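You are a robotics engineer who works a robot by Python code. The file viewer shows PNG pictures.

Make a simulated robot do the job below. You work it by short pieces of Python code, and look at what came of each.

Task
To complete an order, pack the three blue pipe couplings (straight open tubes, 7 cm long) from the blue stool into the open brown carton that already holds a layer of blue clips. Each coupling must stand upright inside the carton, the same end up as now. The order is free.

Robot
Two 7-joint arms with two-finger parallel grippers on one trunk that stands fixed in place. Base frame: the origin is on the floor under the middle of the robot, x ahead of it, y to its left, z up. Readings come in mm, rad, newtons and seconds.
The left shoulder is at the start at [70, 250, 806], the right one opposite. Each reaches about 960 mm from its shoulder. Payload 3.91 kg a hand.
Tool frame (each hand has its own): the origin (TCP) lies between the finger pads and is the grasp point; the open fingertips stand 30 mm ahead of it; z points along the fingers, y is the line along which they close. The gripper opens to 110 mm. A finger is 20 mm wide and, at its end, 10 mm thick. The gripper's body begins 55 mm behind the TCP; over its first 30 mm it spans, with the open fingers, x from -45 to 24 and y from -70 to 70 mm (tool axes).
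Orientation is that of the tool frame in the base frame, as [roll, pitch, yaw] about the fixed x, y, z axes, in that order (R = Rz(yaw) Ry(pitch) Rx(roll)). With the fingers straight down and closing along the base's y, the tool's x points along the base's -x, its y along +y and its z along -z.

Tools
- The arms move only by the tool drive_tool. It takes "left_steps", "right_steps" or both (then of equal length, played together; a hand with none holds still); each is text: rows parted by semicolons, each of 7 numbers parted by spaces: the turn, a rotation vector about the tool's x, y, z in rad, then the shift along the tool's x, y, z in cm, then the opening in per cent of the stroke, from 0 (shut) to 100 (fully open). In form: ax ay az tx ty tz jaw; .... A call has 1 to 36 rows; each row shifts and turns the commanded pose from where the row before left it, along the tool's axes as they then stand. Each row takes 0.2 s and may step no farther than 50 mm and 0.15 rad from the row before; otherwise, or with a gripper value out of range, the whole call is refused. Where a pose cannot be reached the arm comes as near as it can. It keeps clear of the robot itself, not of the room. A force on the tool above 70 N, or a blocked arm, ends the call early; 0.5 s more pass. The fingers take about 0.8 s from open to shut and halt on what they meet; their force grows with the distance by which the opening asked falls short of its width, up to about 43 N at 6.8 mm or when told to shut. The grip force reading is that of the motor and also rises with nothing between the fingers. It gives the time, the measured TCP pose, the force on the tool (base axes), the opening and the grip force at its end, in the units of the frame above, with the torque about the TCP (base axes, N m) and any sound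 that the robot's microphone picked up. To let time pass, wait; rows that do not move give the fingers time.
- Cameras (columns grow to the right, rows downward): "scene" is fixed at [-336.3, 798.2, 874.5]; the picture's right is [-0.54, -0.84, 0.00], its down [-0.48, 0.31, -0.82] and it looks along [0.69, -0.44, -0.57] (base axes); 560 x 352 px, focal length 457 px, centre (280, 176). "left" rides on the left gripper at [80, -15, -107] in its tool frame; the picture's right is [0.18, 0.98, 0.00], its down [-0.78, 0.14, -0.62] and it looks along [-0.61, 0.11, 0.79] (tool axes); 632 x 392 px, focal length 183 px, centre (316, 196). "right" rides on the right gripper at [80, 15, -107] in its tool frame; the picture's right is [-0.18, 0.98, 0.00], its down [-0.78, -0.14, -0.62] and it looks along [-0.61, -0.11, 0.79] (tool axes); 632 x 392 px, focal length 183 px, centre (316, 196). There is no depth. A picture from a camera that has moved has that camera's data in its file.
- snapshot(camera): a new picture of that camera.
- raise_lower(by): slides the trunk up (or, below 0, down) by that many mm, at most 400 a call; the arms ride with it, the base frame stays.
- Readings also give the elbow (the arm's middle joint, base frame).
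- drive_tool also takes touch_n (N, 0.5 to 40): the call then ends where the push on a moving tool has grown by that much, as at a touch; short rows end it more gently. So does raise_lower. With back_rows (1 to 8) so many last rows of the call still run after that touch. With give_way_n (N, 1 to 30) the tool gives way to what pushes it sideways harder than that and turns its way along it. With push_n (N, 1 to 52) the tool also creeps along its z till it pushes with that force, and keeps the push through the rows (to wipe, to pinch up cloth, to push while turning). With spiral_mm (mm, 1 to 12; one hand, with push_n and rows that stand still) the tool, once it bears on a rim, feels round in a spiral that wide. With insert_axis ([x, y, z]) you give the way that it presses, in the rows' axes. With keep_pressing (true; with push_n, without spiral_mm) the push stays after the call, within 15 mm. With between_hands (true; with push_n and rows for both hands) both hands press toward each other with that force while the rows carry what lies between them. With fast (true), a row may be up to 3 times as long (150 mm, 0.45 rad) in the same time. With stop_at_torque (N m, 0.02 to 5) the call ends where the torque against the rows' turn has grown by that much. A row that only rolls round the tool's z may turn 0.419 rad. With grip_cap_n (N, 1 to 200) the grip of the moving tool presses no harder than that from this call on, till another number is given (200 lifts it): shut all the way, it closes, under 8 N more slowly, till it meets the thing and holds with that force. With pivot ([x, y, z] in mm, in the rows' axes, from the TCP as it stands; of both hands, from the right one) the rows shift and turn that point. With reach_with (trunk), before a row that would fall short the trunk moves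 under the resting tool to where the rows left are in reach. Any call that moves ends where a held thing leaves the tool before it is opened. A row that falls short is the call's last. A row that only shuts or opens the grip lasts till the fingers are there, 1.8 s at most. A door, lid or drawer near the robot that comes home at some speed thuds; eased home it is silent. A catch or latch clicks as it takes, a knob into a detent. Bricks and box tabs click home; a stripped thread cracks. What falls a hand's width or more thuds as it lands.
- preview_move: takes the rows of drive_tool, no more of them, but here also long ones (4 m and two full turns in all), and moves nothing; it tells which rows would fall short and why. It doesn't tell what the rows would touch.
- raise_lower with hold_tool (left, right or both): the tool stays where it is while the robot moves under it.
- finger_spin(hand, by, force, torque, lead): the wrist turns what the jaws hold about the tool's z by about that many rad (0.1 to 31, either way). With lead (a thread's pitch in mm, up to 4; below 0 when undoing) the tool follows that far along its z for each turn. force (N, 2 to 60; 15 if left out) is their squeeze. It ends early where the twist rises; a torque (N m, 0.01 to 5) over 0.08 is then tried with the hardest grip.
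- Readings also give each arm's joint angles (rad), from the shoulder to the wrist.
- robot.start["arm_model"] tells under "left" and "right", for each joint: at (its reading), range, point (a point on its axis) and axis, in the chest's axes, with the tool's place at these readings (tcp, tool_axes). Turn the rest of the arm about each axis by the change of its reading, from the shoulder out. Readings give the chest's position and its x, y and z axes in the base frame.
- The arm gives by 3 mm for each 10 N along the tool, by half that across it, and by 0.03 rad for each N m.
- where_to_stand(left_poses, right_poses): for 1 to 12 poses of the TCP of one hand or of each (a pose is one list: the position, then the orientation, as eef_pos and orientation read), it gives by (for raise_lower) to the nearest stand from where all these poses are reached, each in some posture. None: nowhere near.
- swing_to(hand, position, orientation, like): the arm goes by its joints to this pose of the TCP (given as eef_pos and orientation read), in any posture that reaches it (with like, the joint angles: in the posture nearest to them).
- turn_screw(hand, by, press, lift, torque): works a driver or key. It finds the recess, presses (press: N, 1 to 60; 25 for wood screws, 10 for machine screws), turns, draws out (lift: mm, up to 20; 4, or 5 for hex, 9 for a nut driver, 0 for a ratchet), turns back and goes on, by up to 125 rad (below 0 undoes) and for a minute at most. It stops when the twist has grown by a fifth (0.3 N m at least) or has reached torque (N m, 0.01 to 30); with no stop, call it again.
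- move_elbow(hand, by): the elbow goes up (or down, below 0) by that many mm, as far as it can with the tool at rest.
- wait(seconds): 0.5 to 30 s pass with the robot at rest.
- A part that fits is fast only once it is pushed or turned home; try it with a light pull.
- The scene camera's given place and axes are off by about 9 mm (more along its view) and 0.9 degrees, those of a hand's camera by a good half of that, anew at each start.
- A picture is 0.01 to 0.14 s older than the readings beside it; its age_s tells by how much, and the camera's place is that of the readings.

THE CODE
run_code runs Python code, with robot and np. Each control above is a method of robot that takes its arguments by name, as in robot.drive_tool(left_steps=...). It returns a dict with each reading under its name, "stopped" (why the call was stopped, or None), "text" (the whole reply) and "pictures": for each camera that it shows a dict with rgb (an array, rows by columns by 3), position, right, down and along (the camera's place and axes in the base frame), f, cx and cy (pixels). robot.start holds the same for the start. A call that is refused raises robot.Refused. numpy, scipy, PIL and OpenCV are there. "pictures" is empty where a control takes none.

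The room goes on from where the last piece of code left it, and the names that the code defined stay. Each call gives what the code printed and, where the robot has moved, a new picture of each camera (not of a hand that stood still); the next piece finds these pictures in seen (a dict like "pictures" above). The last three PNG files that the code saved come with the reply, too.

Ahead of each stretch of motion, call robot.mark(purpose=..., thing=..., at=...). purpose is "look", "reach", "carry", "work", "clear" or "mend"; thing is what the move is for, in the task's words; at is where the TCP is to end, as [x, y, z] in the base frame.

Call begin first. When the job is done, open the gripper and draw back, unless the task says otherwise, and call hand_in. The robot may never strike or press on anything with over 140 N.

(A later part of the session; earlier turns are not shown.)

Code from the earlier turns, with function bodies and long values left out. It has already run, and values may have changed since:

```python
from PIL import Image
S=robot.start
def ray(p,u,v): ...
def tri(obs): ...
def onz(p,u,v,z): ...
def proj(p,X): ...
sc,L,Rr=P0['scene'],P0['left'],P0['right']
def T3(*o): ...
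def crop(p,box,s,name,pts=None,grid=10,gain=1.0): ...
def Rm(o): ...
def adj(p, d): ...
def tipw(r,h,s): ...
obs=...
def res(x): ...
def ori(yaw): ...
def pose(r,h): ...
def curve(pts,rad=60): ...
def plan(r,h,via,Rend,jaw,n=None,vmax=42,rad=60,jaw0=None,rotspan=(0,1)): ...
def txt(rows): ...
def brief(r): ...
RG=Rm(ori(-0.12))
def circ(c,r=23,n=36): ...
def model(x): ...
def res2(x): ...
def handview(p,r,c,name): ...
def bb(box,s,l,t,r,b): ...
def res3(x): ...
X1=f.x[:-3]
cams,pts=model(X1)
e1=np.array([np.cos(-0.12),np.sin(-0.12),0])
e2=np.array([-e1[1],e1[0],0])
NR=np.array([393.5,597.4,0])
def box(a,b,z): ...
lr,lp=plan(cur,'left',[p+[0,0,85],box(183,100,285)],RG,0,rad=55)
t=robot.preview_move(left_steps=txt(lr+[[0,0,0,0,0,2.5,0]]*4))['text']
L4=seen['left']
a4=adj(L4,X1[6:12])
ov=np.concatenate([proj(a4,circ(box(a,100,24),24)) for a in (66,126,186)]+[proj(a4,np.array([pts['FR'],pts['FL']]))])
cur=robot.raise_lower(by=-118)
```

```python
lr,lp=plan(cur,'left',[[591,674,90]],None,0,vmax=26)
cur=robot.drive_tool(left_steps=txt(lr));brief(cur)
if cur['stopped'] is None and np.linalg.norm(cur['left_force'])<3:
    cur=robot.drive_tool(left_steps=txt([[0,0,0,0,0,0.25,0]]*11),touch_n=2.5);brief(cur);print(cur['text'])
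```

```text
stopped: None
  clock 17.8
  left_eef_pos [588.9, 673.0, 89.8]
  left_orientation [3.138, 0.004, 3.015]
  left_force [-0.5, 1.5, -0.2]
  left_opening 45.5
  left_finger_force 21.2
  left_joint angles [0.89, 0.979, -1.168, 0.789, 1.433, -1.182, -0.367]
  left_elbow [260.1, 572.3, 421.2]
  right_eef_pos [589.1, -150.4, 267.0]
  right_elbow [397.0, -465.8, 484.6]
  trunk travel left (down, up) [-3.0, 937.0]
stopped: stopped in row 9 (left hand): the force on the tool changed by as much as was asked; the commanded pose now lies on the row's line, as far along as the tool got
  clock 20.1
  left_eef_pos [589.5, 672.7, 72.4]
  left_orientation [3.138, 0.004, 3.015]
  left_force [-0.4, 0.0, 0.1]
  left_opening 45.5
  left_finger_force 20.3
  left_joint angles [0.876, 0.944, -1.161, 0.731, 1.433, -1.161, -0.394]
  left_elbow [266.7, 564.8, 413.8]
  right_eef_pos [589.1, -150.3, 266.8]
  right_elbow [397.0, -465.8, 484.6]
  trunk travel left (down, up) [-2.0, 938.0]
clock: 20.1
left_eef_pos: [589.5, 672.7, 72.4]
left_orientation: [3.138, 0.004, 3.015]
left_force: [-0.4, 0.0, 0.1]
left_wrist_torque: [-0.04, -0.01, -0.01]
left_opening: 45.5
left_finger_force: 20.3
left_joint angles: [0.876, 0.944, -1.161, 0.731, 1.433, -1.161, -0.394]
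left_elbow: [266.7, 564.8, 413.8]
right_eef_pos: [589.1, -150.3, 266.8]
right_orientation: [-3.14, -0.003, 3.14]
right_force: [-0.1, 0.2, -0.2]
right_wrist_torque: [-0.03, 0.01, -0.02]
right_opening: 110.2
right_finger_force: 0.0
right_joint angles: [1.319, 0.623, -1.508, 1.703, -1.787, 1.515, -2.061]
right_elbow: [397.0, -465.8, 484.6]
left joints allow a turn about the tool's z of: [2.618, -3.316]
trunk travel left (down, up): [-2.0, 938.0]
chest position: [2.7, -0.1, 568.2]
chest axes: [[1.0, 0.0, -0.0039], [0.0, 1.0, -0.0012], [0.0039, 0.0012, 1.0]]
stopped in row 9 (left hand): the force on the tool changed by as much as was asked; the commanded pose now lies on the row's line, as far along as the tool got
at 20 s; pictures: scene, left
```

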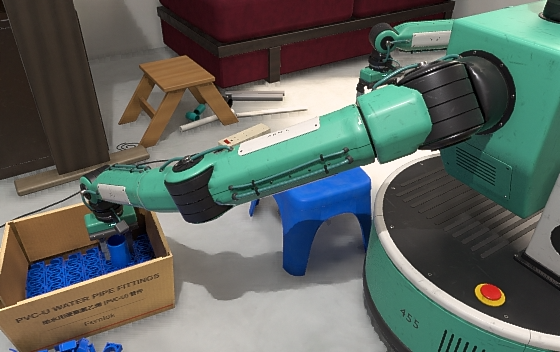

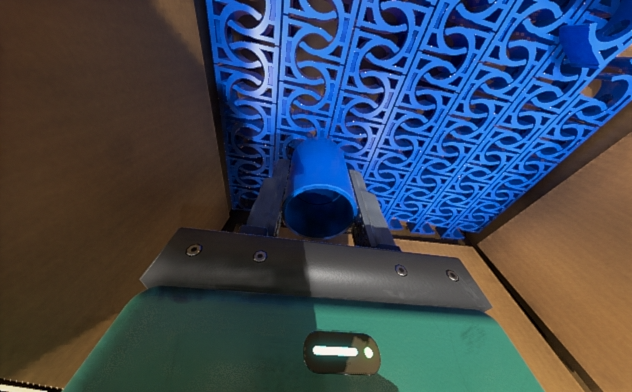

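```python
import cv2
L6=seen['left'];a6=adj(L6,X1[6:12])
def ortho(a,z,ar=(100,200),br=(130,230),st=0.5):
    A,B=np.meshgrid(np.arange(*ar,st),np.arange(*br,st),indexing='ij')
    W=NR+A[...,None]*e1+B[...,None]*e2+np.array([0,0,z]);uv=(proj(a,W)-0.5).astype(np.float32)
    return cv2.remap(a['rgb'],uv[...,0],uv[...,1],cv2.INTER_LINEAR)
for z in range(8,28,2):
    print(z,round(np.corrcoef(ortho(a4,z)[...,2].ravel(),ortho(a6,z)[...,2].ravel())[0,1],3))
crop(L6,(215,100,435,260),6,'a.png',gain=1.4)
```

```text
8 0.313
10 0.371
12 0.424
14 0.471
16 0.495
18 0.468
20 0.388
22 0.271
24 0.144
26 0.052
at 20 s; pictures: a.png
```

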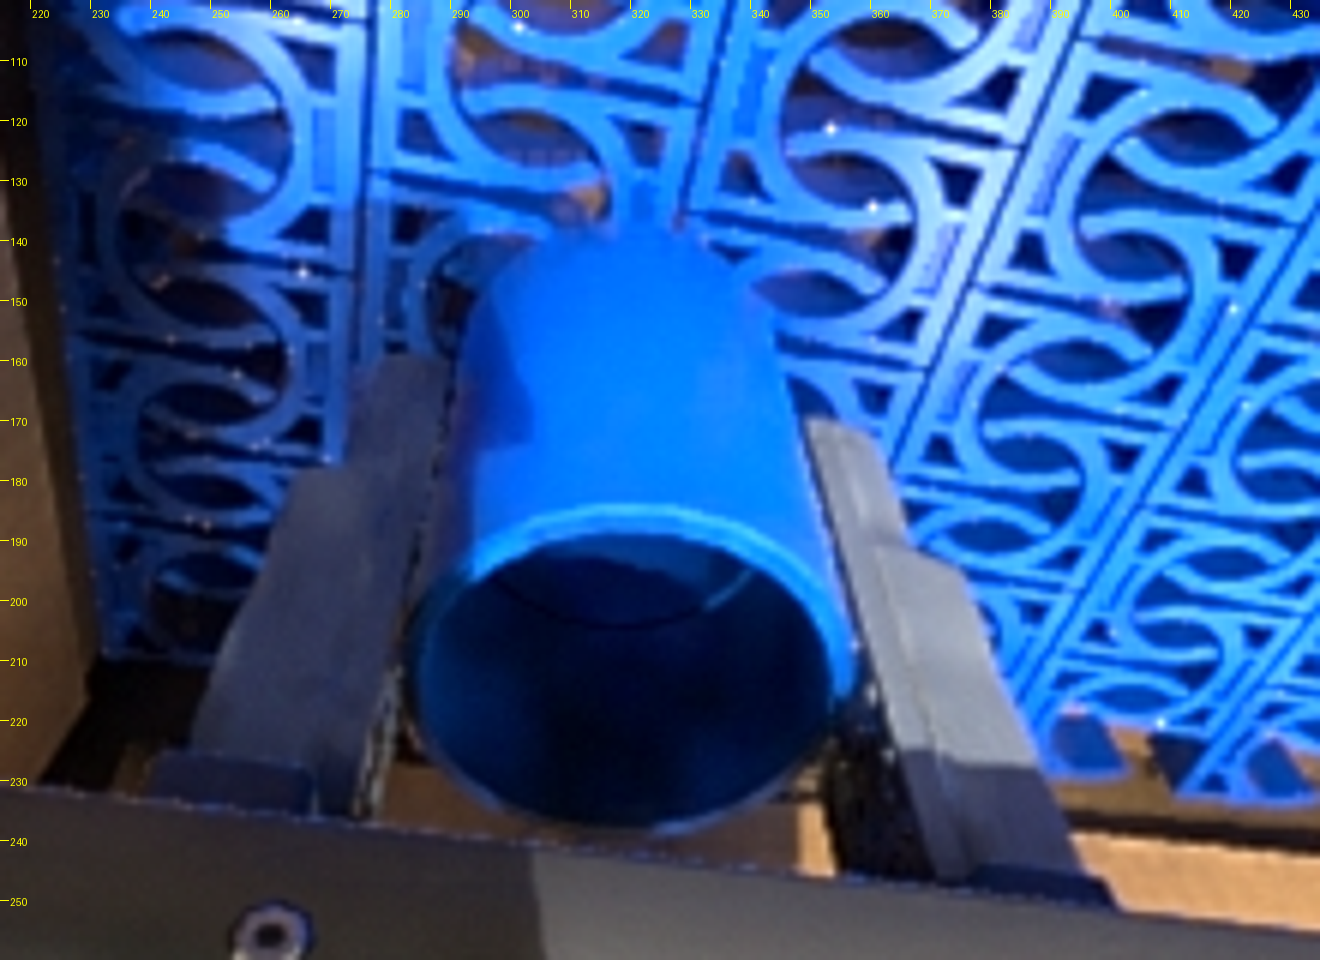

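```python
p,_=pose(cur,'left');PL1=p.copy()
B=np.array(pts['B']);A=np.array(pts['A'])
lr,lp=plan(cur,'left',[p+[0,0,190],[B[0]+25,B[1]+110,352],[B[0],B[1],345]],RG,68,rad=65)
print(lp.round());print(robot.preview_move(left_steps=txt(lr+[[0,0,0,0,0,2.4,68]]*3))['text'])
```

```text
[[590. 673.  86.]
 [590. 673. 113.]
 [590. 673. 153.]
 [590. 673. 194.]
 [588. 666. 234.]
 [580. 641. 264.]
 [569. 605. 277.]
 [558. 567. 285.]
 [547. 529. 293.]
 [536. 491. 301.]
 [524. 453. 309.]
 [513. 414. 318.]
 [502. 376. 326.]
 [491. 338. 334.]
 [479. 300. 342.]
 [469. 261. 347.]
 [459. 222. 349.]
 [449. 183. 348.]
 [443. 156. 346.]
 [440. 143. 345.]]
every row is in reach
at 20 s; pictures: scene
```

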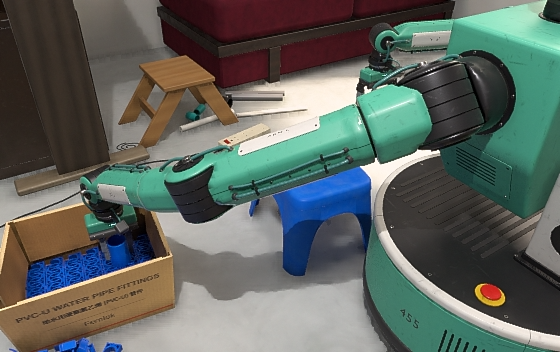

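```python
robot.mark(purpose='clear',thing='first blue pipe coupling',at=PL1.round().tolist())
cur=robot.drive_tool(left_steps='0 0 0 0 0 0 68');print(cur['stopped'],cur['left_opening'],cur['left_force'])
L7=robot.snapshot(camera='left')['pictures']['left'];crop(L7,(215,100,435,260),4,'b.png',gain=1.4)
if cur['left_opening']>70:
    p,_=pose(cur,'left')
    lr,lp=plan(cur,'left',[p+[0,0,190],[B[0]+25,B[1]+110,352],[B[0],B[1],345]],RG,68,rad=65)
    robot.mark(purpose='reach',thing='second blue pipe coupling on the stool',at=[440,143,272])
    cur=robot.drive_tool(left_steps=txt(lr));brief(cur)
    L8=robot.snapshot(camera='left')['pictures']['left'];a=adj(L8,X1[6:12])
    crop(L8,(215,110,435,260),6,'a.png',pts=np.concatenate([proj(a,circ(B,23.9)),proj(a,circ(A,23.9))]),gain=1.6)
```

```text
None 74.8 [-0.7, -0.9, 0.0]
stopped: None
  clock 25.5
  left_eef_pos [440.9, 143.2, 346.7]
  left_orientation [3.139, -0.001, 3.015]
  left_force [-0.5, -0.1, 0.6]
  left_opening 74.8
  left_finger_force 0.0
  left_joint angles [1.216, 0.719, -1.262, 2.203, 1.393, -1.782, 1.297]
  left_elbow [364.8, 499.1, 464.3]
  right_eef_pos [589.1, -150.6, 266.8]
  right_elbow [397.0, -465.8, 484.6]
  trunk travel left (down, up) [-2.0, 938.0]
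at 25 s; pictures: scene, left, b.png, a.png
```

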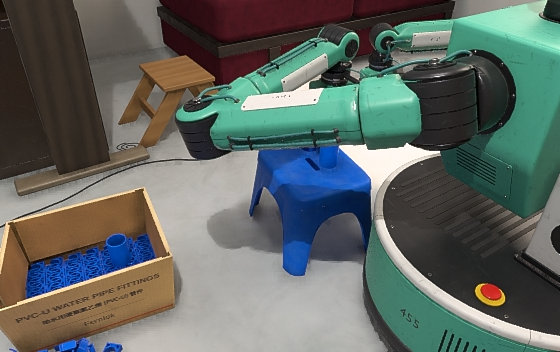

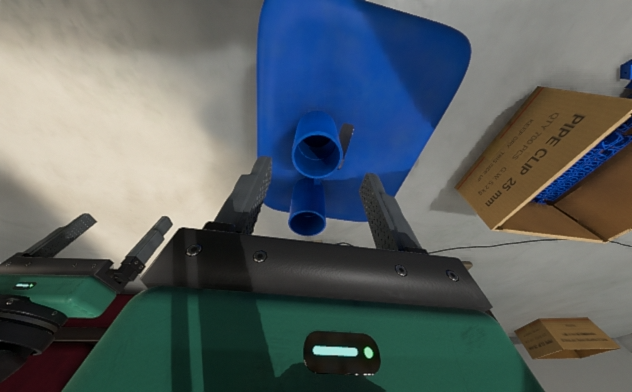

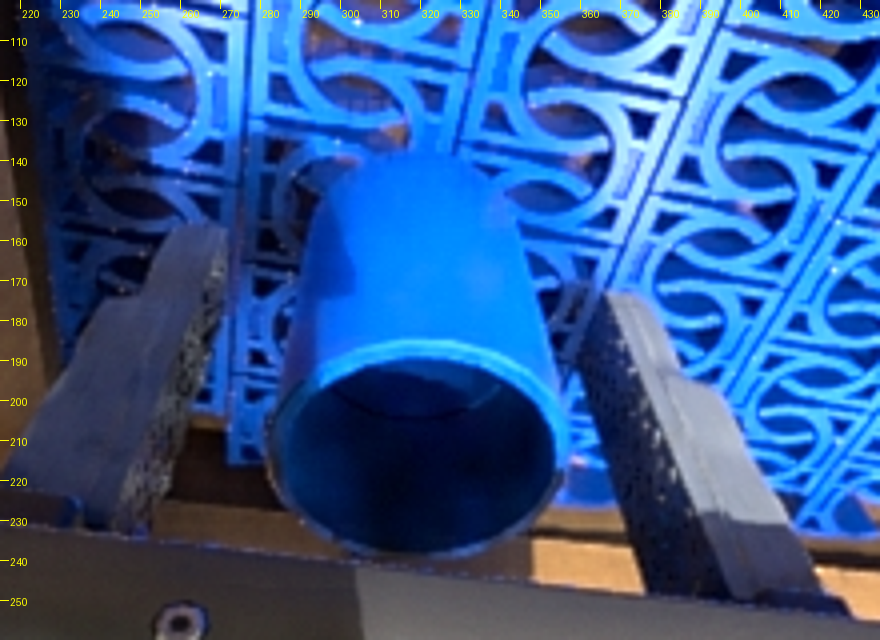

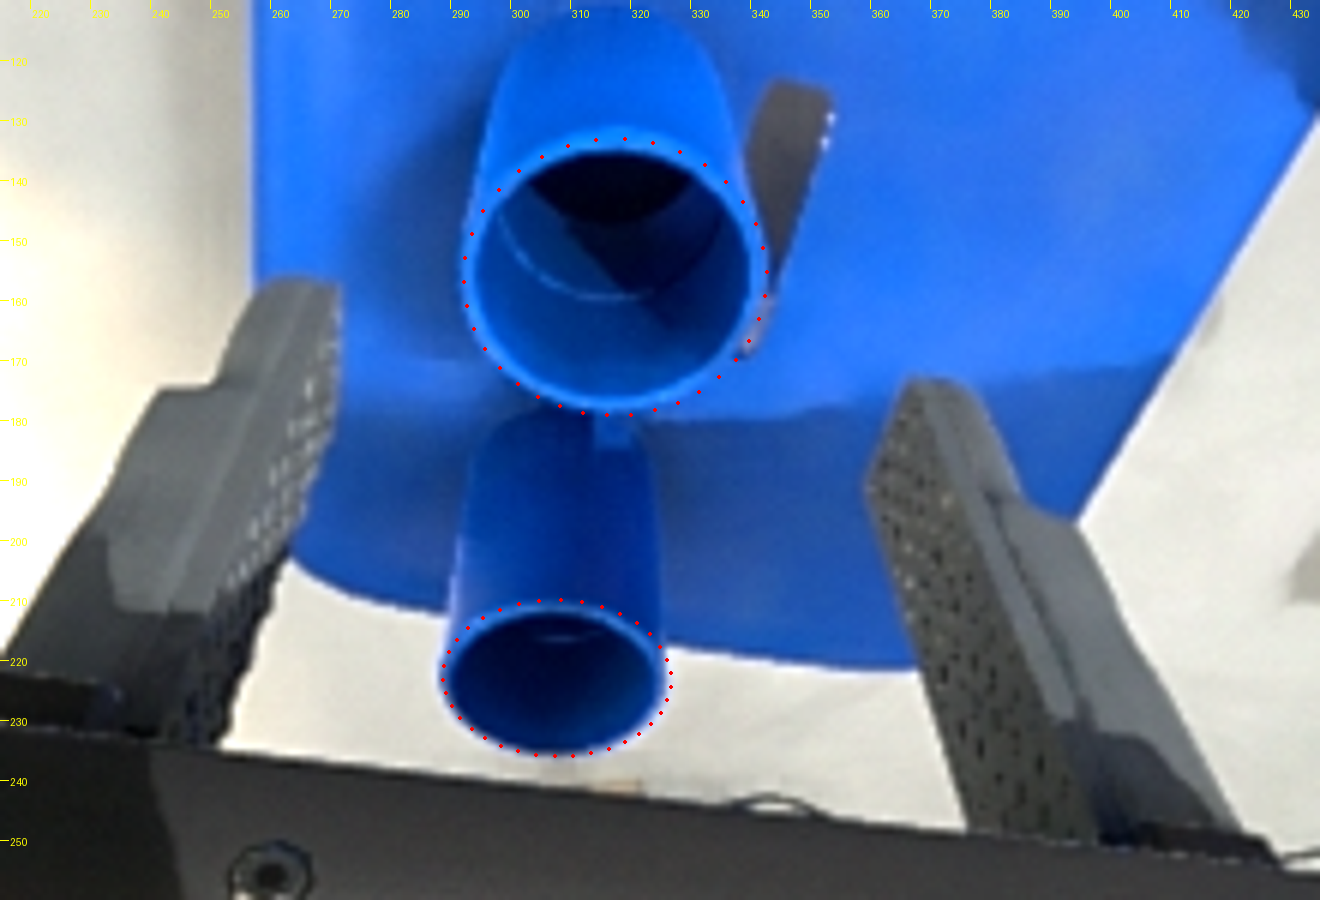

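```python
lr,lp=plan(cur,'left',[[B[0],B[1],279]],None,68,vmax=26)
cur=robot.drive_tool(left_steps=txt(lr));brief(cur)
p,_=pose(cur,'left')
if cur['stopped'] is None and np.linalg.norm(p[:2]-B[:2])<3.5:
    cur=robot.drive_tool(left_steps='0 0 0 0 0 0 0',grip_cap_n=20);brief(cur);GB=cur
    p,_=pose(cur,'left')
    C1=PL1+[2.2,0.7,0];print('first in box axes',(C1-NR)@e1,(C1-NR)@e2)
    T2=C1-61*e1+2*e2
    lr,lp=plan(cur,'left',[p+[0,0,85],[T2[0],T2[1],270],[T2[0],T2[1],175]],None,0,rad=55)
    print(lp.round());print(robot.preview_move(left_steps=txt(lr+[[0,0,0,0,0,2.5,0]]*4))['text'])
```

```text
stopped: None
  clock 26.6
  left_eef_pos [439.8, 144.5, 279.6]
  left_orientation [3.14, -0.003, 3.023]
  left_force [0.0, 0.3, 0.3]
  left_opening 74.8
  left_finger_force 0.0
  left_joint angles [1.108, 0.726, -1.335, 2.168, 1.239, -1.695, 1.262]
  left_elbow [349.9, 499.6, 431.5]
  right_eef_pos [589.1, -150.5, 266.8]
  right_elbow [397.0, -465.8, 484.6]
  trunk travel left (down, up) [-2.0, 938.0]
stopped: None
  clock 28.7
  left_eef_pos [441.4, 143.7, 280.3]
  left_orientation [-3.141, -0.003, 3.023]
  left_force [0.7, 1.0, 2.5]
  left_opening 47.0
  left_finger_force 17.1
  left_joint angles [1.108, 0.726, -1.333, 2.169, 1.241, -1.695, 1.262]
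  left_elbow [349.9, 499.6, 431.5]
  right_eef_pos [589.1, -150.6, 266.8]
  right_elbow [397.0, -465.8, 484.6]
  trunk travel left (down, up) [-2.0, 938.0]
first in box axes 187.67654387227844 99.18041580955777
[[441. 144. 294.]
 [441. 144. 321.]
 [445. 164. 354.]
 [451. 203. 355.]
 [458. 243. 348.]
 [465. 283. 341.]
 [471. 322. 334.]
 [478. 362. 327.]
 [484. 402. 320.]
 [491. 441. 313.]
 [498. 481. 306.]
 [504. 521. 299.]
 [511. 560. 292.]
 [518. 600. 285.]
 [524. 640. 277.]
 [530. 672. 255.]
 [531. 683. 216.]
 [531. 683. 189.]
 [531. 683. 175.]]
every row is in reach
at 29 s; pictures: scene, left
```

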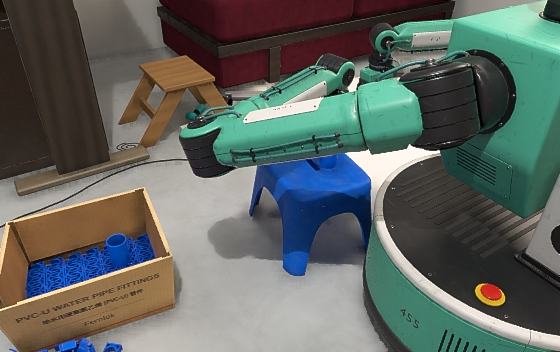

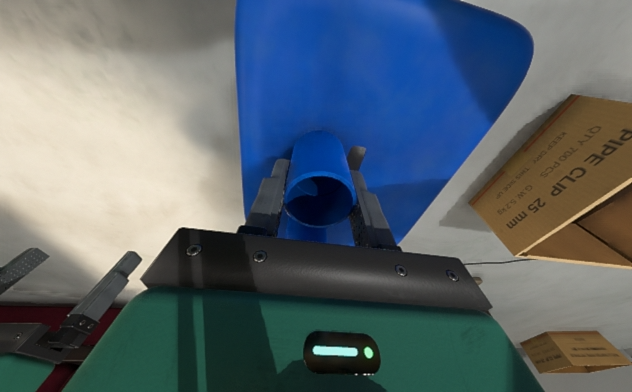

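```python
robot.mark(purpose='carry',thing='second blue pipe coupling into the carton',at=[round(T2[0]),round(T2[1]),80])
cur=robot.drive_tool(left_steps=txt(lr));brief(cur)
L9=robot.snapshot(camera='left')['pictures']['left'];a9=adj(L9,X1[6:12])
crop(L9,(180,0,460,260),4,'a.png',pts=np.concatenate([proj(a9,circ([C1[0],C1[1],87.4],23.9)),proj(a9,circ([T2[0],T2[1],17],23.9)),proj(a9,circ(box(68,101,17),23.9))]),gain=1.4)
```

```text
stopped: None
  clock 33.0
  left_eef_pos [534.4, 683.5, 171.8]
  left_orientation [-3.14, 0.001, 3.019]
  left_force [-0.1, -1.2, -0.2]
  left_opening 46.6
  left_finger_force 20.8
  left_joint angles [0.918, 1.255, -1.223, 1.168, 1.501, -1.237, -0.232]
  left_elbow [187.7, 624.6, 487.5]
  right_eef_pos [589.1, -150.3, 267.0]
  right_elbow [397.0, -465.8, 484.6]
  trunk travel left (down, up) [-2.0, 938.0]
at 33 s; pictures: scene, left, a.png
```

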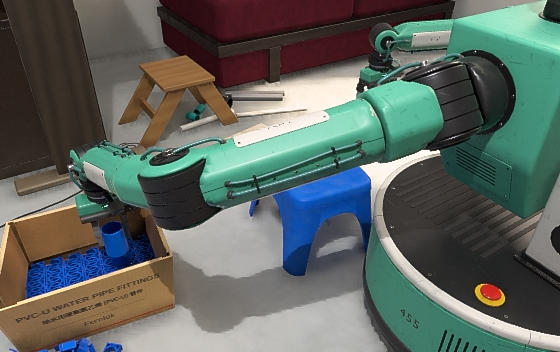

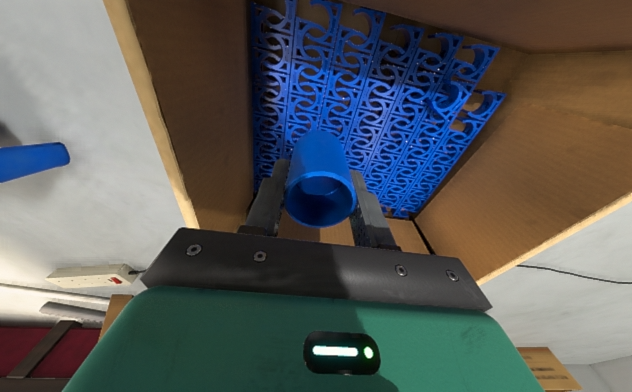

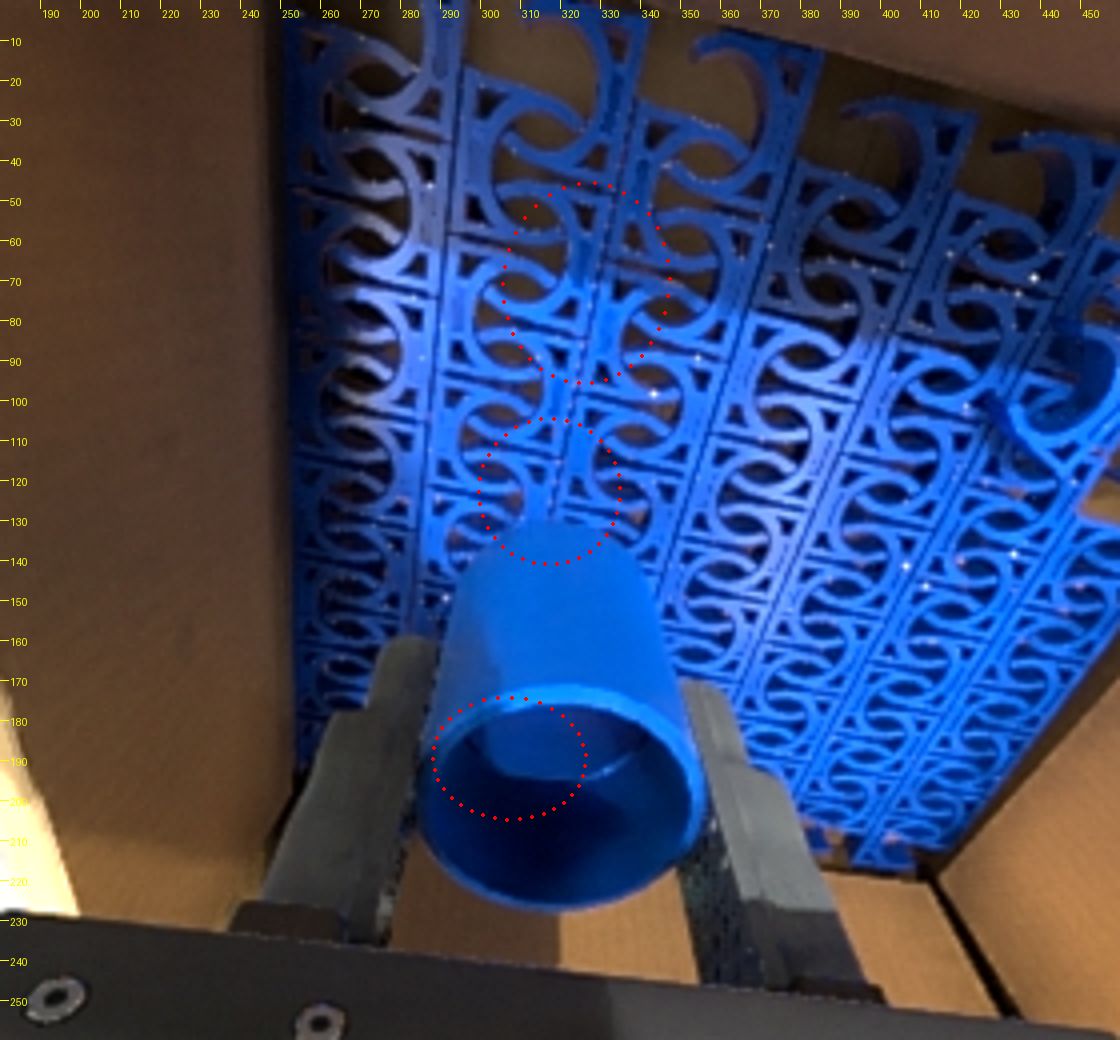

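```python
lr,lp=plan(cur,'left',[[T2[0]+1,T2[1],89]],None,0,vmax=26)
cur=robot.drive_tool(left_steps=txt(lr));brief(cur)
if cur['stopped'] is None and np.linalg.norm(cur['left_force'])<3:
    cur=robot.drive_tool(left_steps=txt([[0,0,0,0,0,0.2,0]]*8),touch_n=2.5);brief(cur)
```

```text
stopped: None
  clock 34.6
  left_eef_pos [529.8, 683.7, 90.2]
  left_orientation [-3.14, -0.001, 3.019]
  left_force [-0.1, 0.1, 0.0]
  left_opening 46.6
  left_finger_force 20.7
  left_joint angles [0.845, 1.154, -1.281, 1.019, 1.531, -1.096, -0.288]
  left_elbow [209.8, 607.6, 449.4]
  right_eef_pos [589.1, -150.4, 267.0]
  right_elbow [395.0, -466.3, 483.5]
  trunk travel left (down, up) [-2.0, 938.0]
stopped: stopped in row 6 (left hand): the force on the tool changed by as much as was asked; the commanded pose now lies on the row's line, as far along as the tool got
  clock 36.2
  left_eef_pos [531.5, 683.8, 81.3]
  left_orientation [-3.14, -0.001, 3.019]
  left_force [-0.4, -0.3, 0.4]
  left_opening 46.6
  left_finger_force 20.6
  left_joint angles [0.834, 1.138, -1.278, 0.993, 1.532, -1.086, -0.3]
  left_elbow [211.6, 603.6, 448.6]
  right_eef_pos [589.1, -150.3, 266.9]
  right_elbow [395.0, -466.3, 483.5]
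  trunk travel left (down, up) [-2.0, 938.0]
at 36 s; pictures: scene, left
```

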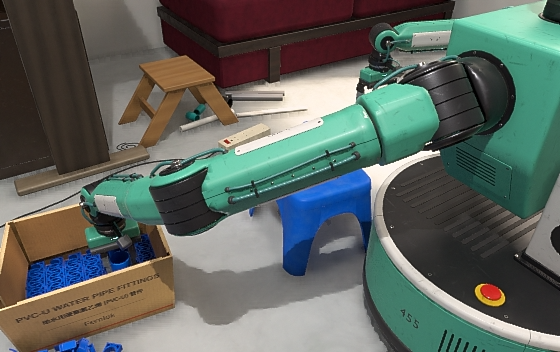

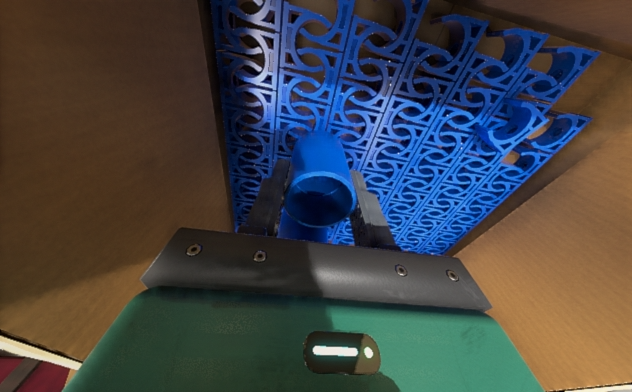

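```python
S10=seen['scene'];V10=cur
p,_=pose(cur,'left');PL2=p.copy()
def toA():
    p,_=pose(cur,'left');return plan(cur,'left',[p+[0,0,180],[A[0],A[1]+110,352],[A[0],A[1],345]],RG,68,rad=65)
lr,lp=toA()
t=robot.preview_move(left_steps=txt(lr+[[0,0,0,0,0,2.2,68]]*3))['text'];print(t)
if 'every row is in reach' in t:
    robot.mark(purpose='clear',thing='second blue pipe coupling',at=PL2.round().tolist())
    cur=robot.drive_tool(left_steps='0 0 0 0 0 0 68');print(cur['stopped'],cur['left_opening'],cur['left_force'])
    if cur['left_opening']>70:
        lr,lp=toA()
        robot.mark(purpose='reach',thing='third blue pipe coupling on the stool',at=[532,136,280])
        cur=robot.drive_tool(left_steps=txt(lr));brief(cur)
        L11=robot.snapshot(camera='left')['pictures']['left'];a=adj(L11,X1[6:12])
        crop(L11,(215,110,435,260),5,'a.png',pts=proj(a,circ(A,23.9)),gain=1.6)
crop(S10,(0,175,190,352),6,'b.png',gain=1.3)
```

```text
every row is in reach
None 75.0 [-0.1, 0.0, -0.2]
stopped: None
  clock 42.0
  left_eef_pos [531.5, 134.5, 344.6]
  left_orientation [3.141, -0.003, 3.023]
  left_force [0.1, 0.2, 0.7]
  left_opening 75.0
  left_finger_force 0.1
  left_joint angles [1.241, 0.628, -1.243, 1.922, 1.358, -1.78, 1.108]
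  left_elbow [387.0, 471.3, 465.1]
  right_eef_pos [589.1, -150.7, 266.8]
  right_elbow [395.0, -466.3, 483.5]
  trunk travel left (down, up) [-2.0, 938.0]
at 42 s; pictures: scene, left, a.png, b.png
```

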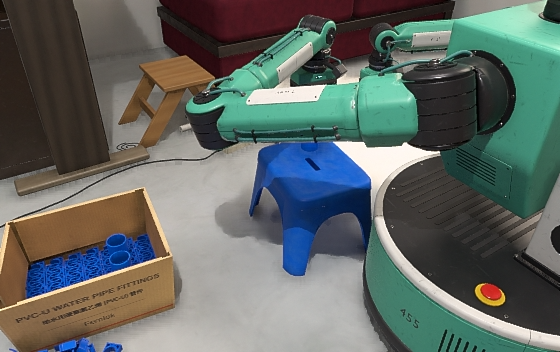

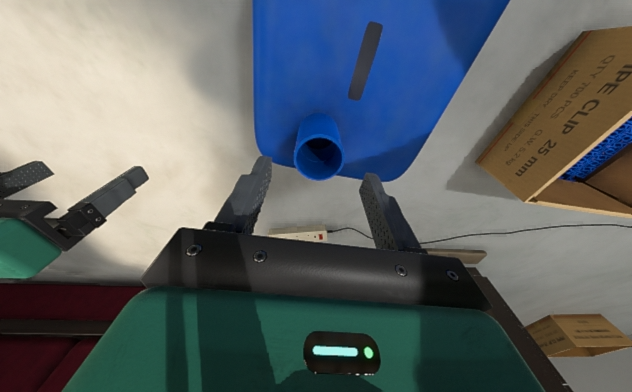

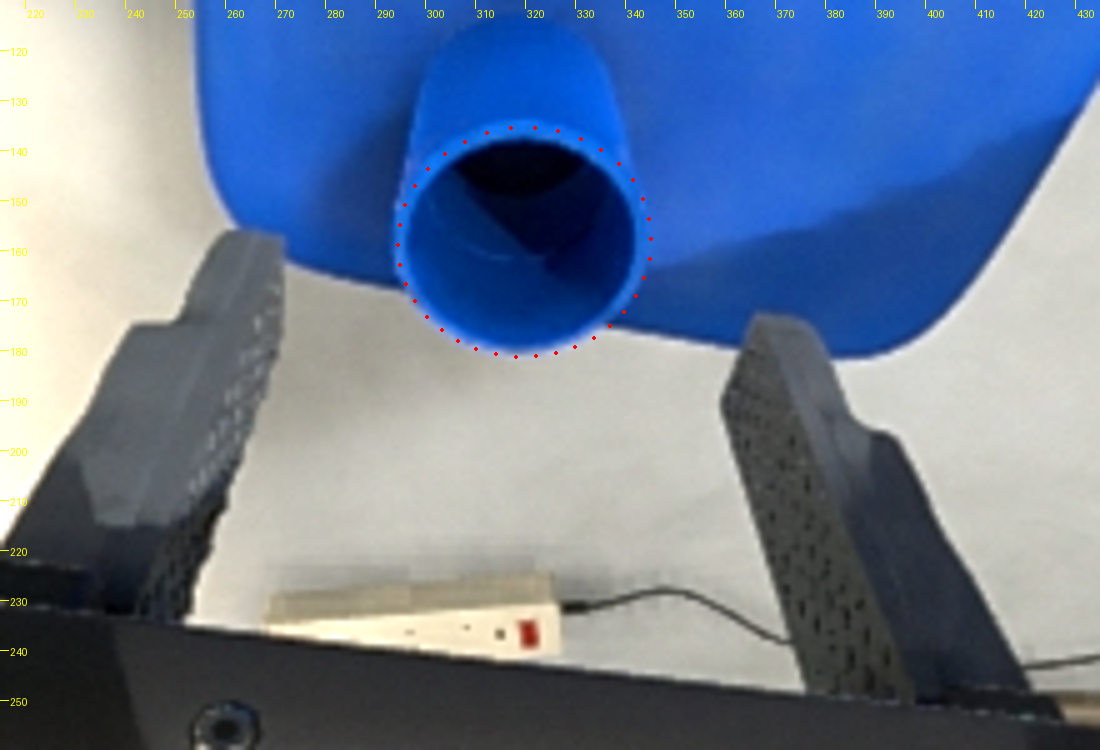

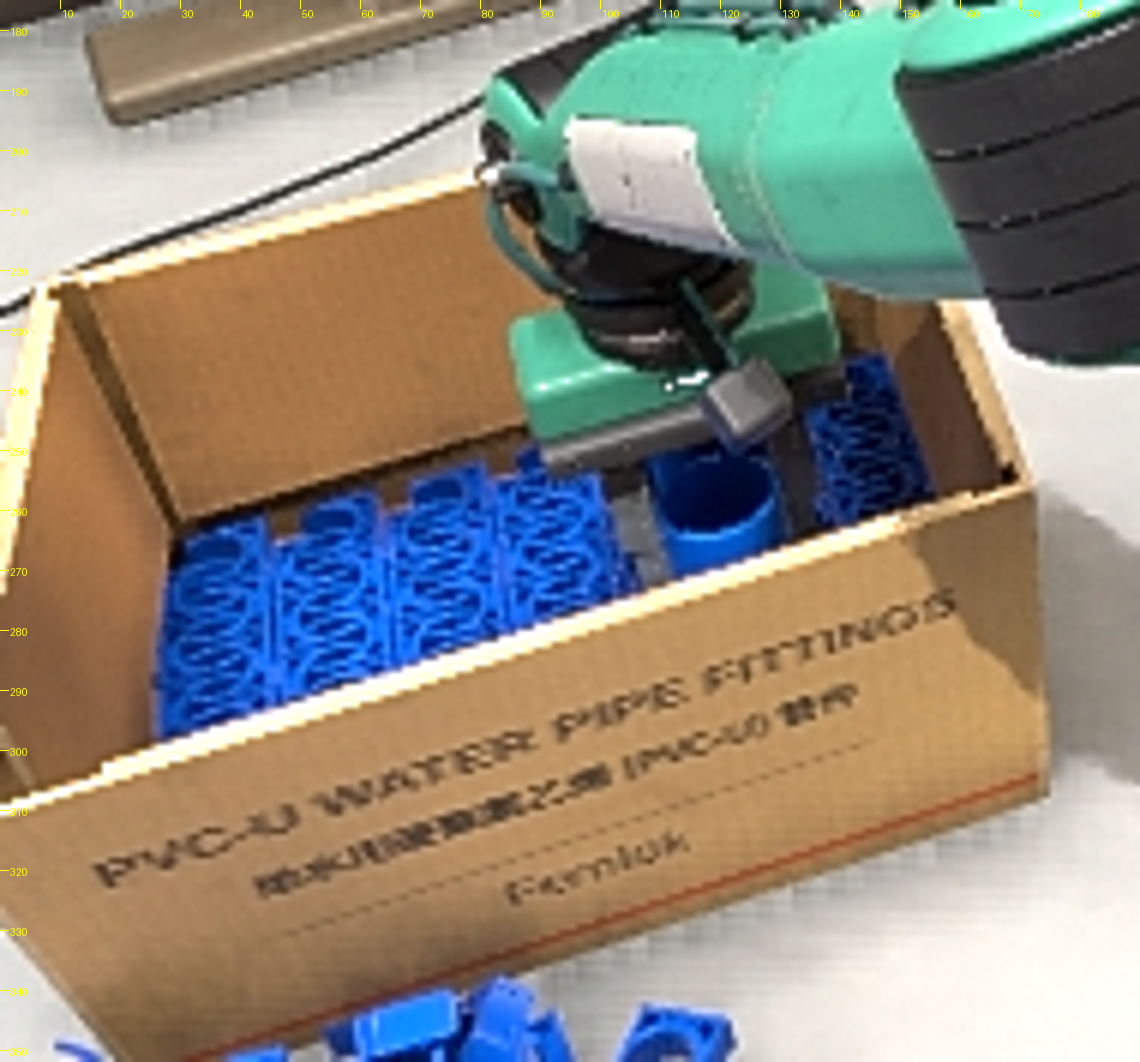

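```python
def plane(p,a,b):
    o,d1=ray(p,*a);_,d2=ray(p,*b);n=np.cross(d1,d2);n/=np.linalg.norm(n);return n,n@o
for nm,s_,l_ in (('outer',((173,256.4),(60,175+823/7)),((364.7,144.7),(481.9,179.6))),('inner',((1130/7,175+574/7),(120/7,175+890/7)),((315+395/7,115+246/7),(315+1055/7,115+442/7)))):
    n1,d1=plane(cams['s'],*s_);n2,d2=plane(cams['l'],*l_)
    for y in (600,680,760,900):
        x=np.linalg.solve(np.array([n1,n2,[0,1,0]]),[d1,d2,y]);print(nm,x.round(1),'e1',round((x-NR)@e1,1))
def intool(p,r):
    o,R=pose(r,'left');q=dict(p);q['position']=R.T@(p['position']-o)
    for k in ('right','down','along'):q[k]=R.T@p[k]
    return q
print('housing corner in tool axes',tri([(intool(cams['s'],S),267.1,85.3),(intool(cams['s'],V10),123.5,249.3)]))
```

```text
outer [395.  600.  160.5] e1 1.2
outer [403.9 680.  160.3] e1 0.5
outer [412.8 760.  160.1] e1 -0.3
outer [428.4 900.  159.8] e1 -1.6
inner [402.5 600.  162. ] e1 8.7
inner [411.5 680.  162.3] e1 8.0
inner [420.4 760.  162.6] e1 7.3
inner [436.1 900.  163. ] e1 6.0
housing corner in tool axes (array([  91. ,  -10.5, -107.1]), [1.3, 1.3])
at 42 s; pictures: none, as the robot has not moved
```

```python
lr,lp=plan(cur,'left',[[A[0]-0.5,A[1]-0.5,279.5]],None,68,vmax=26)
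cur=robot.drive_tool(left_steps=txt(lr));brief(cur)
p,_=pose(cur,'left')
if cur['stopped'] is None and np.linalg.norm(p[:2]-A[:2])<3.5:
    cur=robot.drive_tool(left_steps='0 0 0 0 0 0 0',grip_cap_n=20);brief(cur);GA=cur
    p,_=pose(cur,'left')
    T3=PL2-60*e1
    lr,lp=plan(cur,'left',[p+[0,0,65],[T3[0],T3[1],275],[T3[0],T3[1],178]],None,0,rad=55)
    print(lp.round());print(robot.preview_move(left_steps=txt(lr+[[0,0,0,0,0,2.5,0]]*4))['text'])
```

```text
stopped: None
  clock 43.3
  left_eef_pos [532.1, 135.7, 280.3]
  left_orientation [3.141, -0.003, 3.023]
  left_force [0.0, 0.8, 0.2]
  left_opening 75.0
  left_finger_force 0.1
  left_joint angles [1.159, 0.635, -1.309, 1.89, 1.257, -1.681, 1.075]
  left_elbow [380.3, 468.8, 438.3]
  right_eef_pos [589.1, -150.6, 266.8]
  right_elbow [396.1, -465.6, 481.9]
  trunk travel left (down, up) [-2.0, 938.0]
stopped: None
  clock 45.4
  left_eef_pos [531.7, 136.7, 279.6]
  left_orientation [3.139, -0.001, 3.023]
  left_force [-0.4, -0.7, -0.9]
  left_opening 46.9
  left_finger_force 16.1
  left_joint angles [1.159, 0.635, -1.307, 1.894, 1.255, -1.682, 1.079]
  left_elbow [374.4, 473.8, 436.7]
  right_eef_pos [589.1, -150.6, 266.8]
  right_elbow [396.1, -465.6, 481.9]
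  trunk travel left (down, up) [-2.0, 938.0]
[[532. 137. 293.]
 [531. 139. 320.]
 [528. 172. 339.]
 [524. 212. 335.]
 [519. 251. 330.]
 [515. 291. 325.]
 [511. 331. 320.]
 [506. 371. 315.]
 [502. 411. 310.]
 [498. 451. 305.]
 [494. 490. 300.]
 [489. 530. 295.]
 [485. 570. 290.]
 [481. 610. 285.]
 [476. 649. 279.]
 [473. 682. 257.]
 [472. 691. 218.]
 [472. 691. 191.]
 [472. 691. 178.]]
every row is in reach
at 45 s; pictures: scene, left
```

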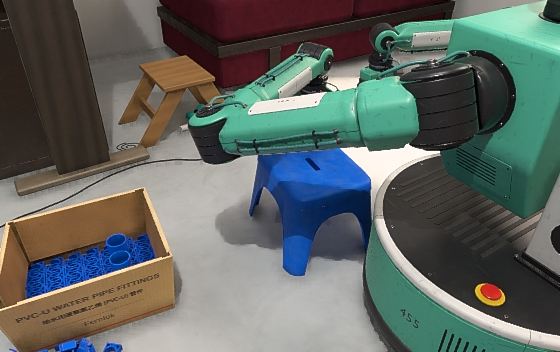

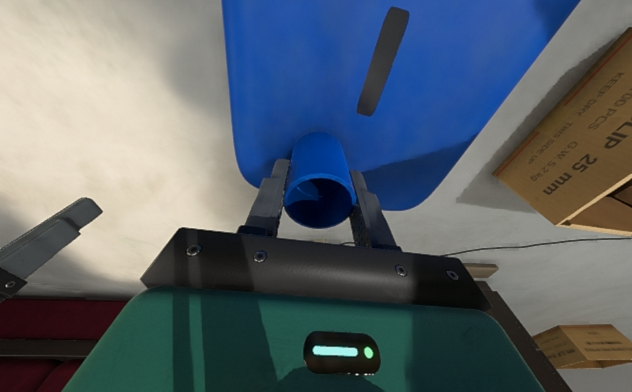

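```python
robot.mark(purpose='carry',thing='third blue pipe coupling into the carton',at=[round(T3[0]),round(T3[1]),80])
cur=robot.drive_tool(left_steps=txt(lr));brief(cur)
L12=robot.snapshot(camera='left')['pictures']['left'];a=adj(L12,X1[6:12])
crop(L12,(180,0,460,260),4,'a.png',pts=np.concatenate([proj(a,circ([PL2[0],PL2[1],87.4],23.9)),proj(a,circ([C1[0],C1[1],87.4],23.9)),proj(a,circ([T3[0],T3[1],17],23.9))]),gain=1.4)
```

```text
stopped: None
  clock 49.7
  left_eef_pos [471.3, 691.3, 178.6]
  left_orientation [3.139, -0.001, 3.023]
  left_force [-0.1, -0.6, -1.1]
  left_opening 46.5
  left_finger_force 21.1
  left_joint angles [0.906, 1.424, -1.318, 1.353, 1.562, -1.15, -0.199]
  left_elbow [133.4, 644.3, 522.5]
  right_eef_pos [589.0, -150.3, 267.0]
  right_elbow [392.8, -466.1, 484.8]
  trunk travel left (down, up) [-2.0, 938.0]
at 50 s; pictures: scene, left, a.png
```

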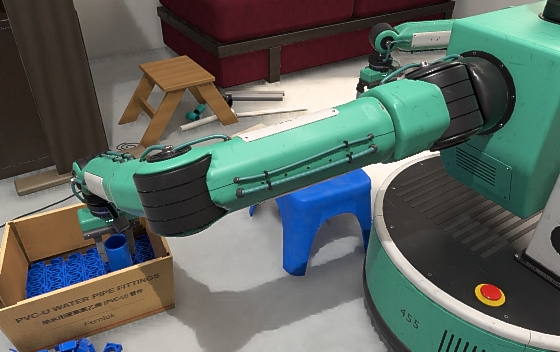

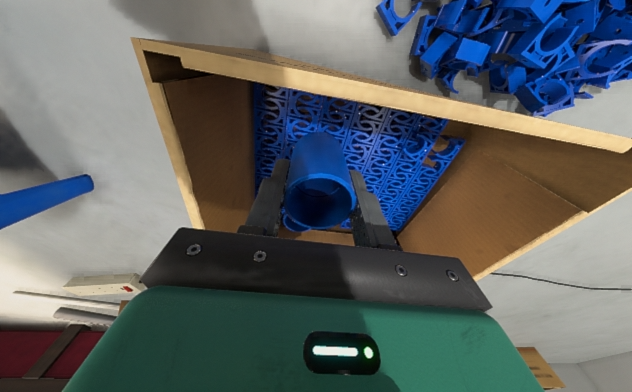

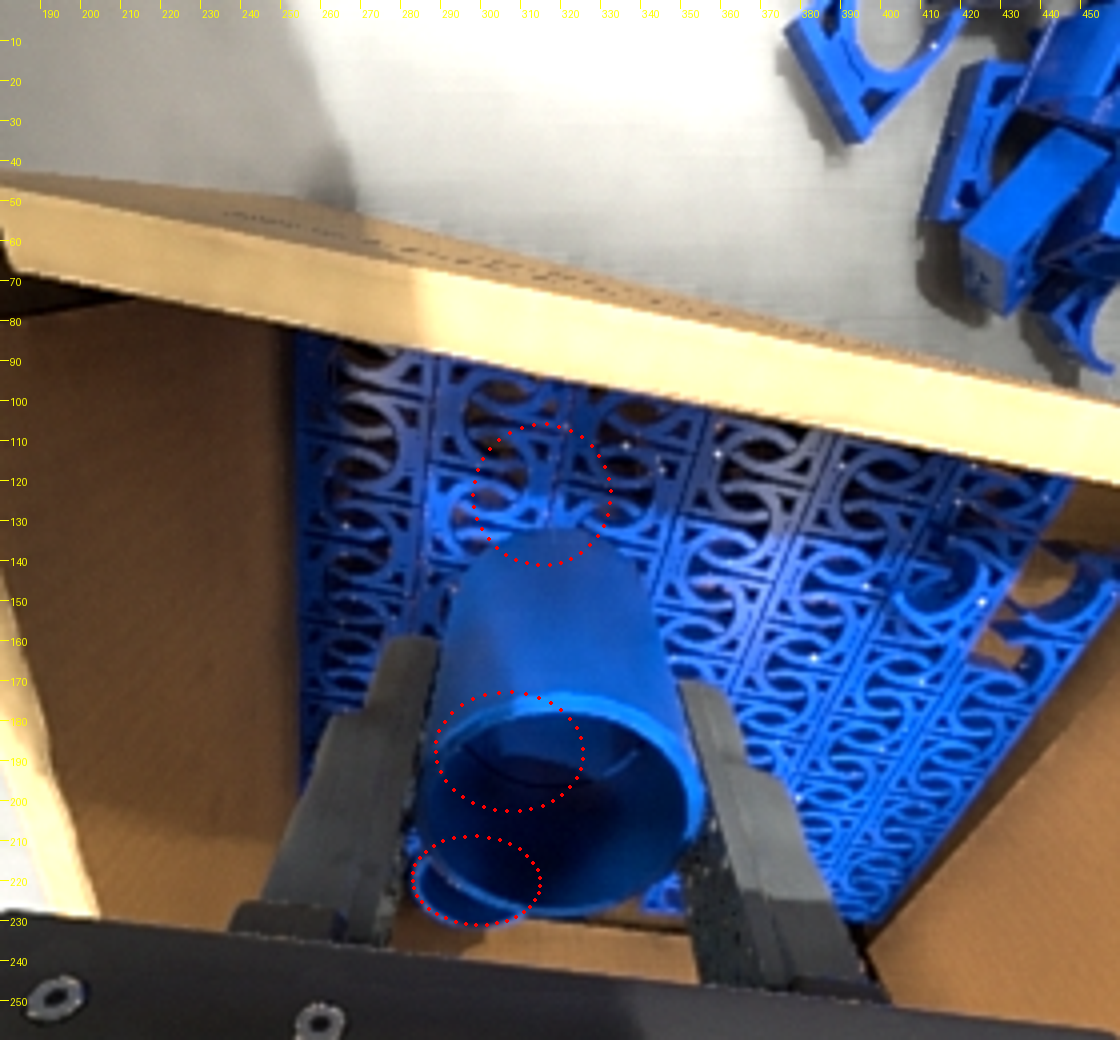

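```python
lr,lp=plan(cur,'left',[[T3[0]+0.5,T3[1],89]],None,0,vmax=26)
cur=robot.drive_tool(left_steps=txt(lr));brief(cur)
if cur['stopped'] is None and np.linalg.norm(cur['left_force'])<3:
    cur=robot.drive_tool(left_steps=txt([[0,0,0,0,0,0.2,0]]*8),touch_n=2.5);brief(cur);print(cur['left_wrist_torque'])
```

```text
stopped: None
  clock 51.7
  left_eef_pos [473.4, 689.3, 88.3]
  left_orientation [3.141, -0.001, 3.023]
  left_force [1.0, 0.7, -1.3]
  left_opening 46.5
  left_finger_force 20.9
  left_joint angles [0.791, 1.293, -1.342, 1.192, 1.573, -1.004, -0.243]
  left_elbow [165.3, 628.4, 479.6]
  right_eef_pos [589.1, -150.4, 266.9]
  right_elbow [392.8, -466.1, 484.8]
  trunk travel left (down, up) [-2.0, 938.0]
stopped: stopped in row 6 (left hand): the force on the tool changed by as much as was asked; the commanded pose now lies on the row's line, as far along as the tool got
  clock 53.5
  left_eef_pos [474.0, 689.7, 81.2]
  left_orientation [3.139, 0.002, 3.023]
  left_force [0.9, 0.8, 1.4]
  left_opening 46.5
  left_finger_force 20.9
  left_joint angles [0.78, 1.279, -1.342, 1.175, 1.573, -0.991, -0.25]
  left_elbow [167.1, 628.2, 473.2]
  right_eef_pos [589.0, -150.3, 266.9]
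  right_elbow [392.8, -466.1, 484.8]
  trunk travel left (down, up) [-1.0, 939.0]
[0.05, -0.07, 0.01]
at 53 s; pictures: scene, left
```

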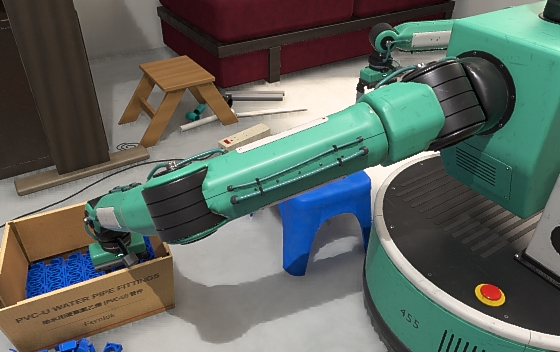

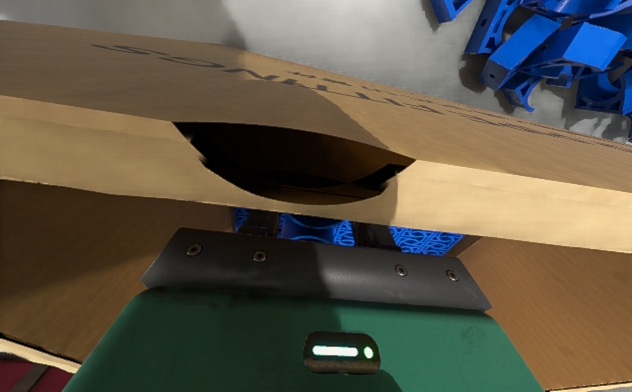

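```python
p,_=pose(cur,'left');PL3=p.copy()
robot.mark(purpose='clear',thing='third blue pipe coupling',at=[round(p[0]),round(p[1]),290])
cur=robot.drive_tool(left_steps='0 0 0 0 0 0 68');print(cur['stopped'],cur['left_opening'],cur['left_force'])
if cur['left_opening']>70:
    lr,lp=plan(cur,'left',[[p[0],p[1],290]],None,68)
    for r_,q in zip(lr,lp):
        if q[2]>200:r_[6]=100
    cur=robot.drive_tool(left_steps=txt(lr));brief(cur);print([l for l in cur['text'].split('\n') if 'sound' in l or 'heard' in l])
LF=robot.snapshot(camera='left')['pictures']['left'];a=adj(LF,X1[6:12])
SF=robot.snapshot(camera='scene')['pictures']['scene']
tops=[[q[0],q[1],87.8] for q in (C1,PL2,PL3)]
crop(LF,(235,70,415,220),7,'a.png',pts=np.concatenate([proj(a,circ(t,23.9)) for t in tops]),gain=1.5)
crop(SF,(0,175,190,352),6,'b.png',pts=np.concatenate([proj(cams['s'],circ(t,23.9,18)) for t in tops]),gain=1.3)
Image.fromarray(((SF['rgb'].astype(int)+sc['rgb'])//2).astype(np.uint8)).resize((1400,880),Image.BICUBIC).save('c.png')
```

```text
None 74.9 [-0.7, 0.3, 1.0]
stopped: None
  clock 55.9
  left_eef_pos [476.6, 690.3, 290.5]
  left_orientation [3.139, 0.0, 3.025]
  left_force [-0.7, -0.1, 0.5]
  left_opening 109.8
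  left_finger_force 0.1
  left_joint angles [0.974, 1.504, -1.148, 1.452, 1.55, -1.389, -0.176]
  left_elbow [108.2, 650.9, 547.4]
  right_eef_pos [589.1, -150.3, 266.9]
  right_elbow [392.8, -466.1, 484.8]
  trunk travel left (down, up) [-1.0, 939.0]
[]
at 56 s; pictures: scene, left, a.png, b.png, c.png
```

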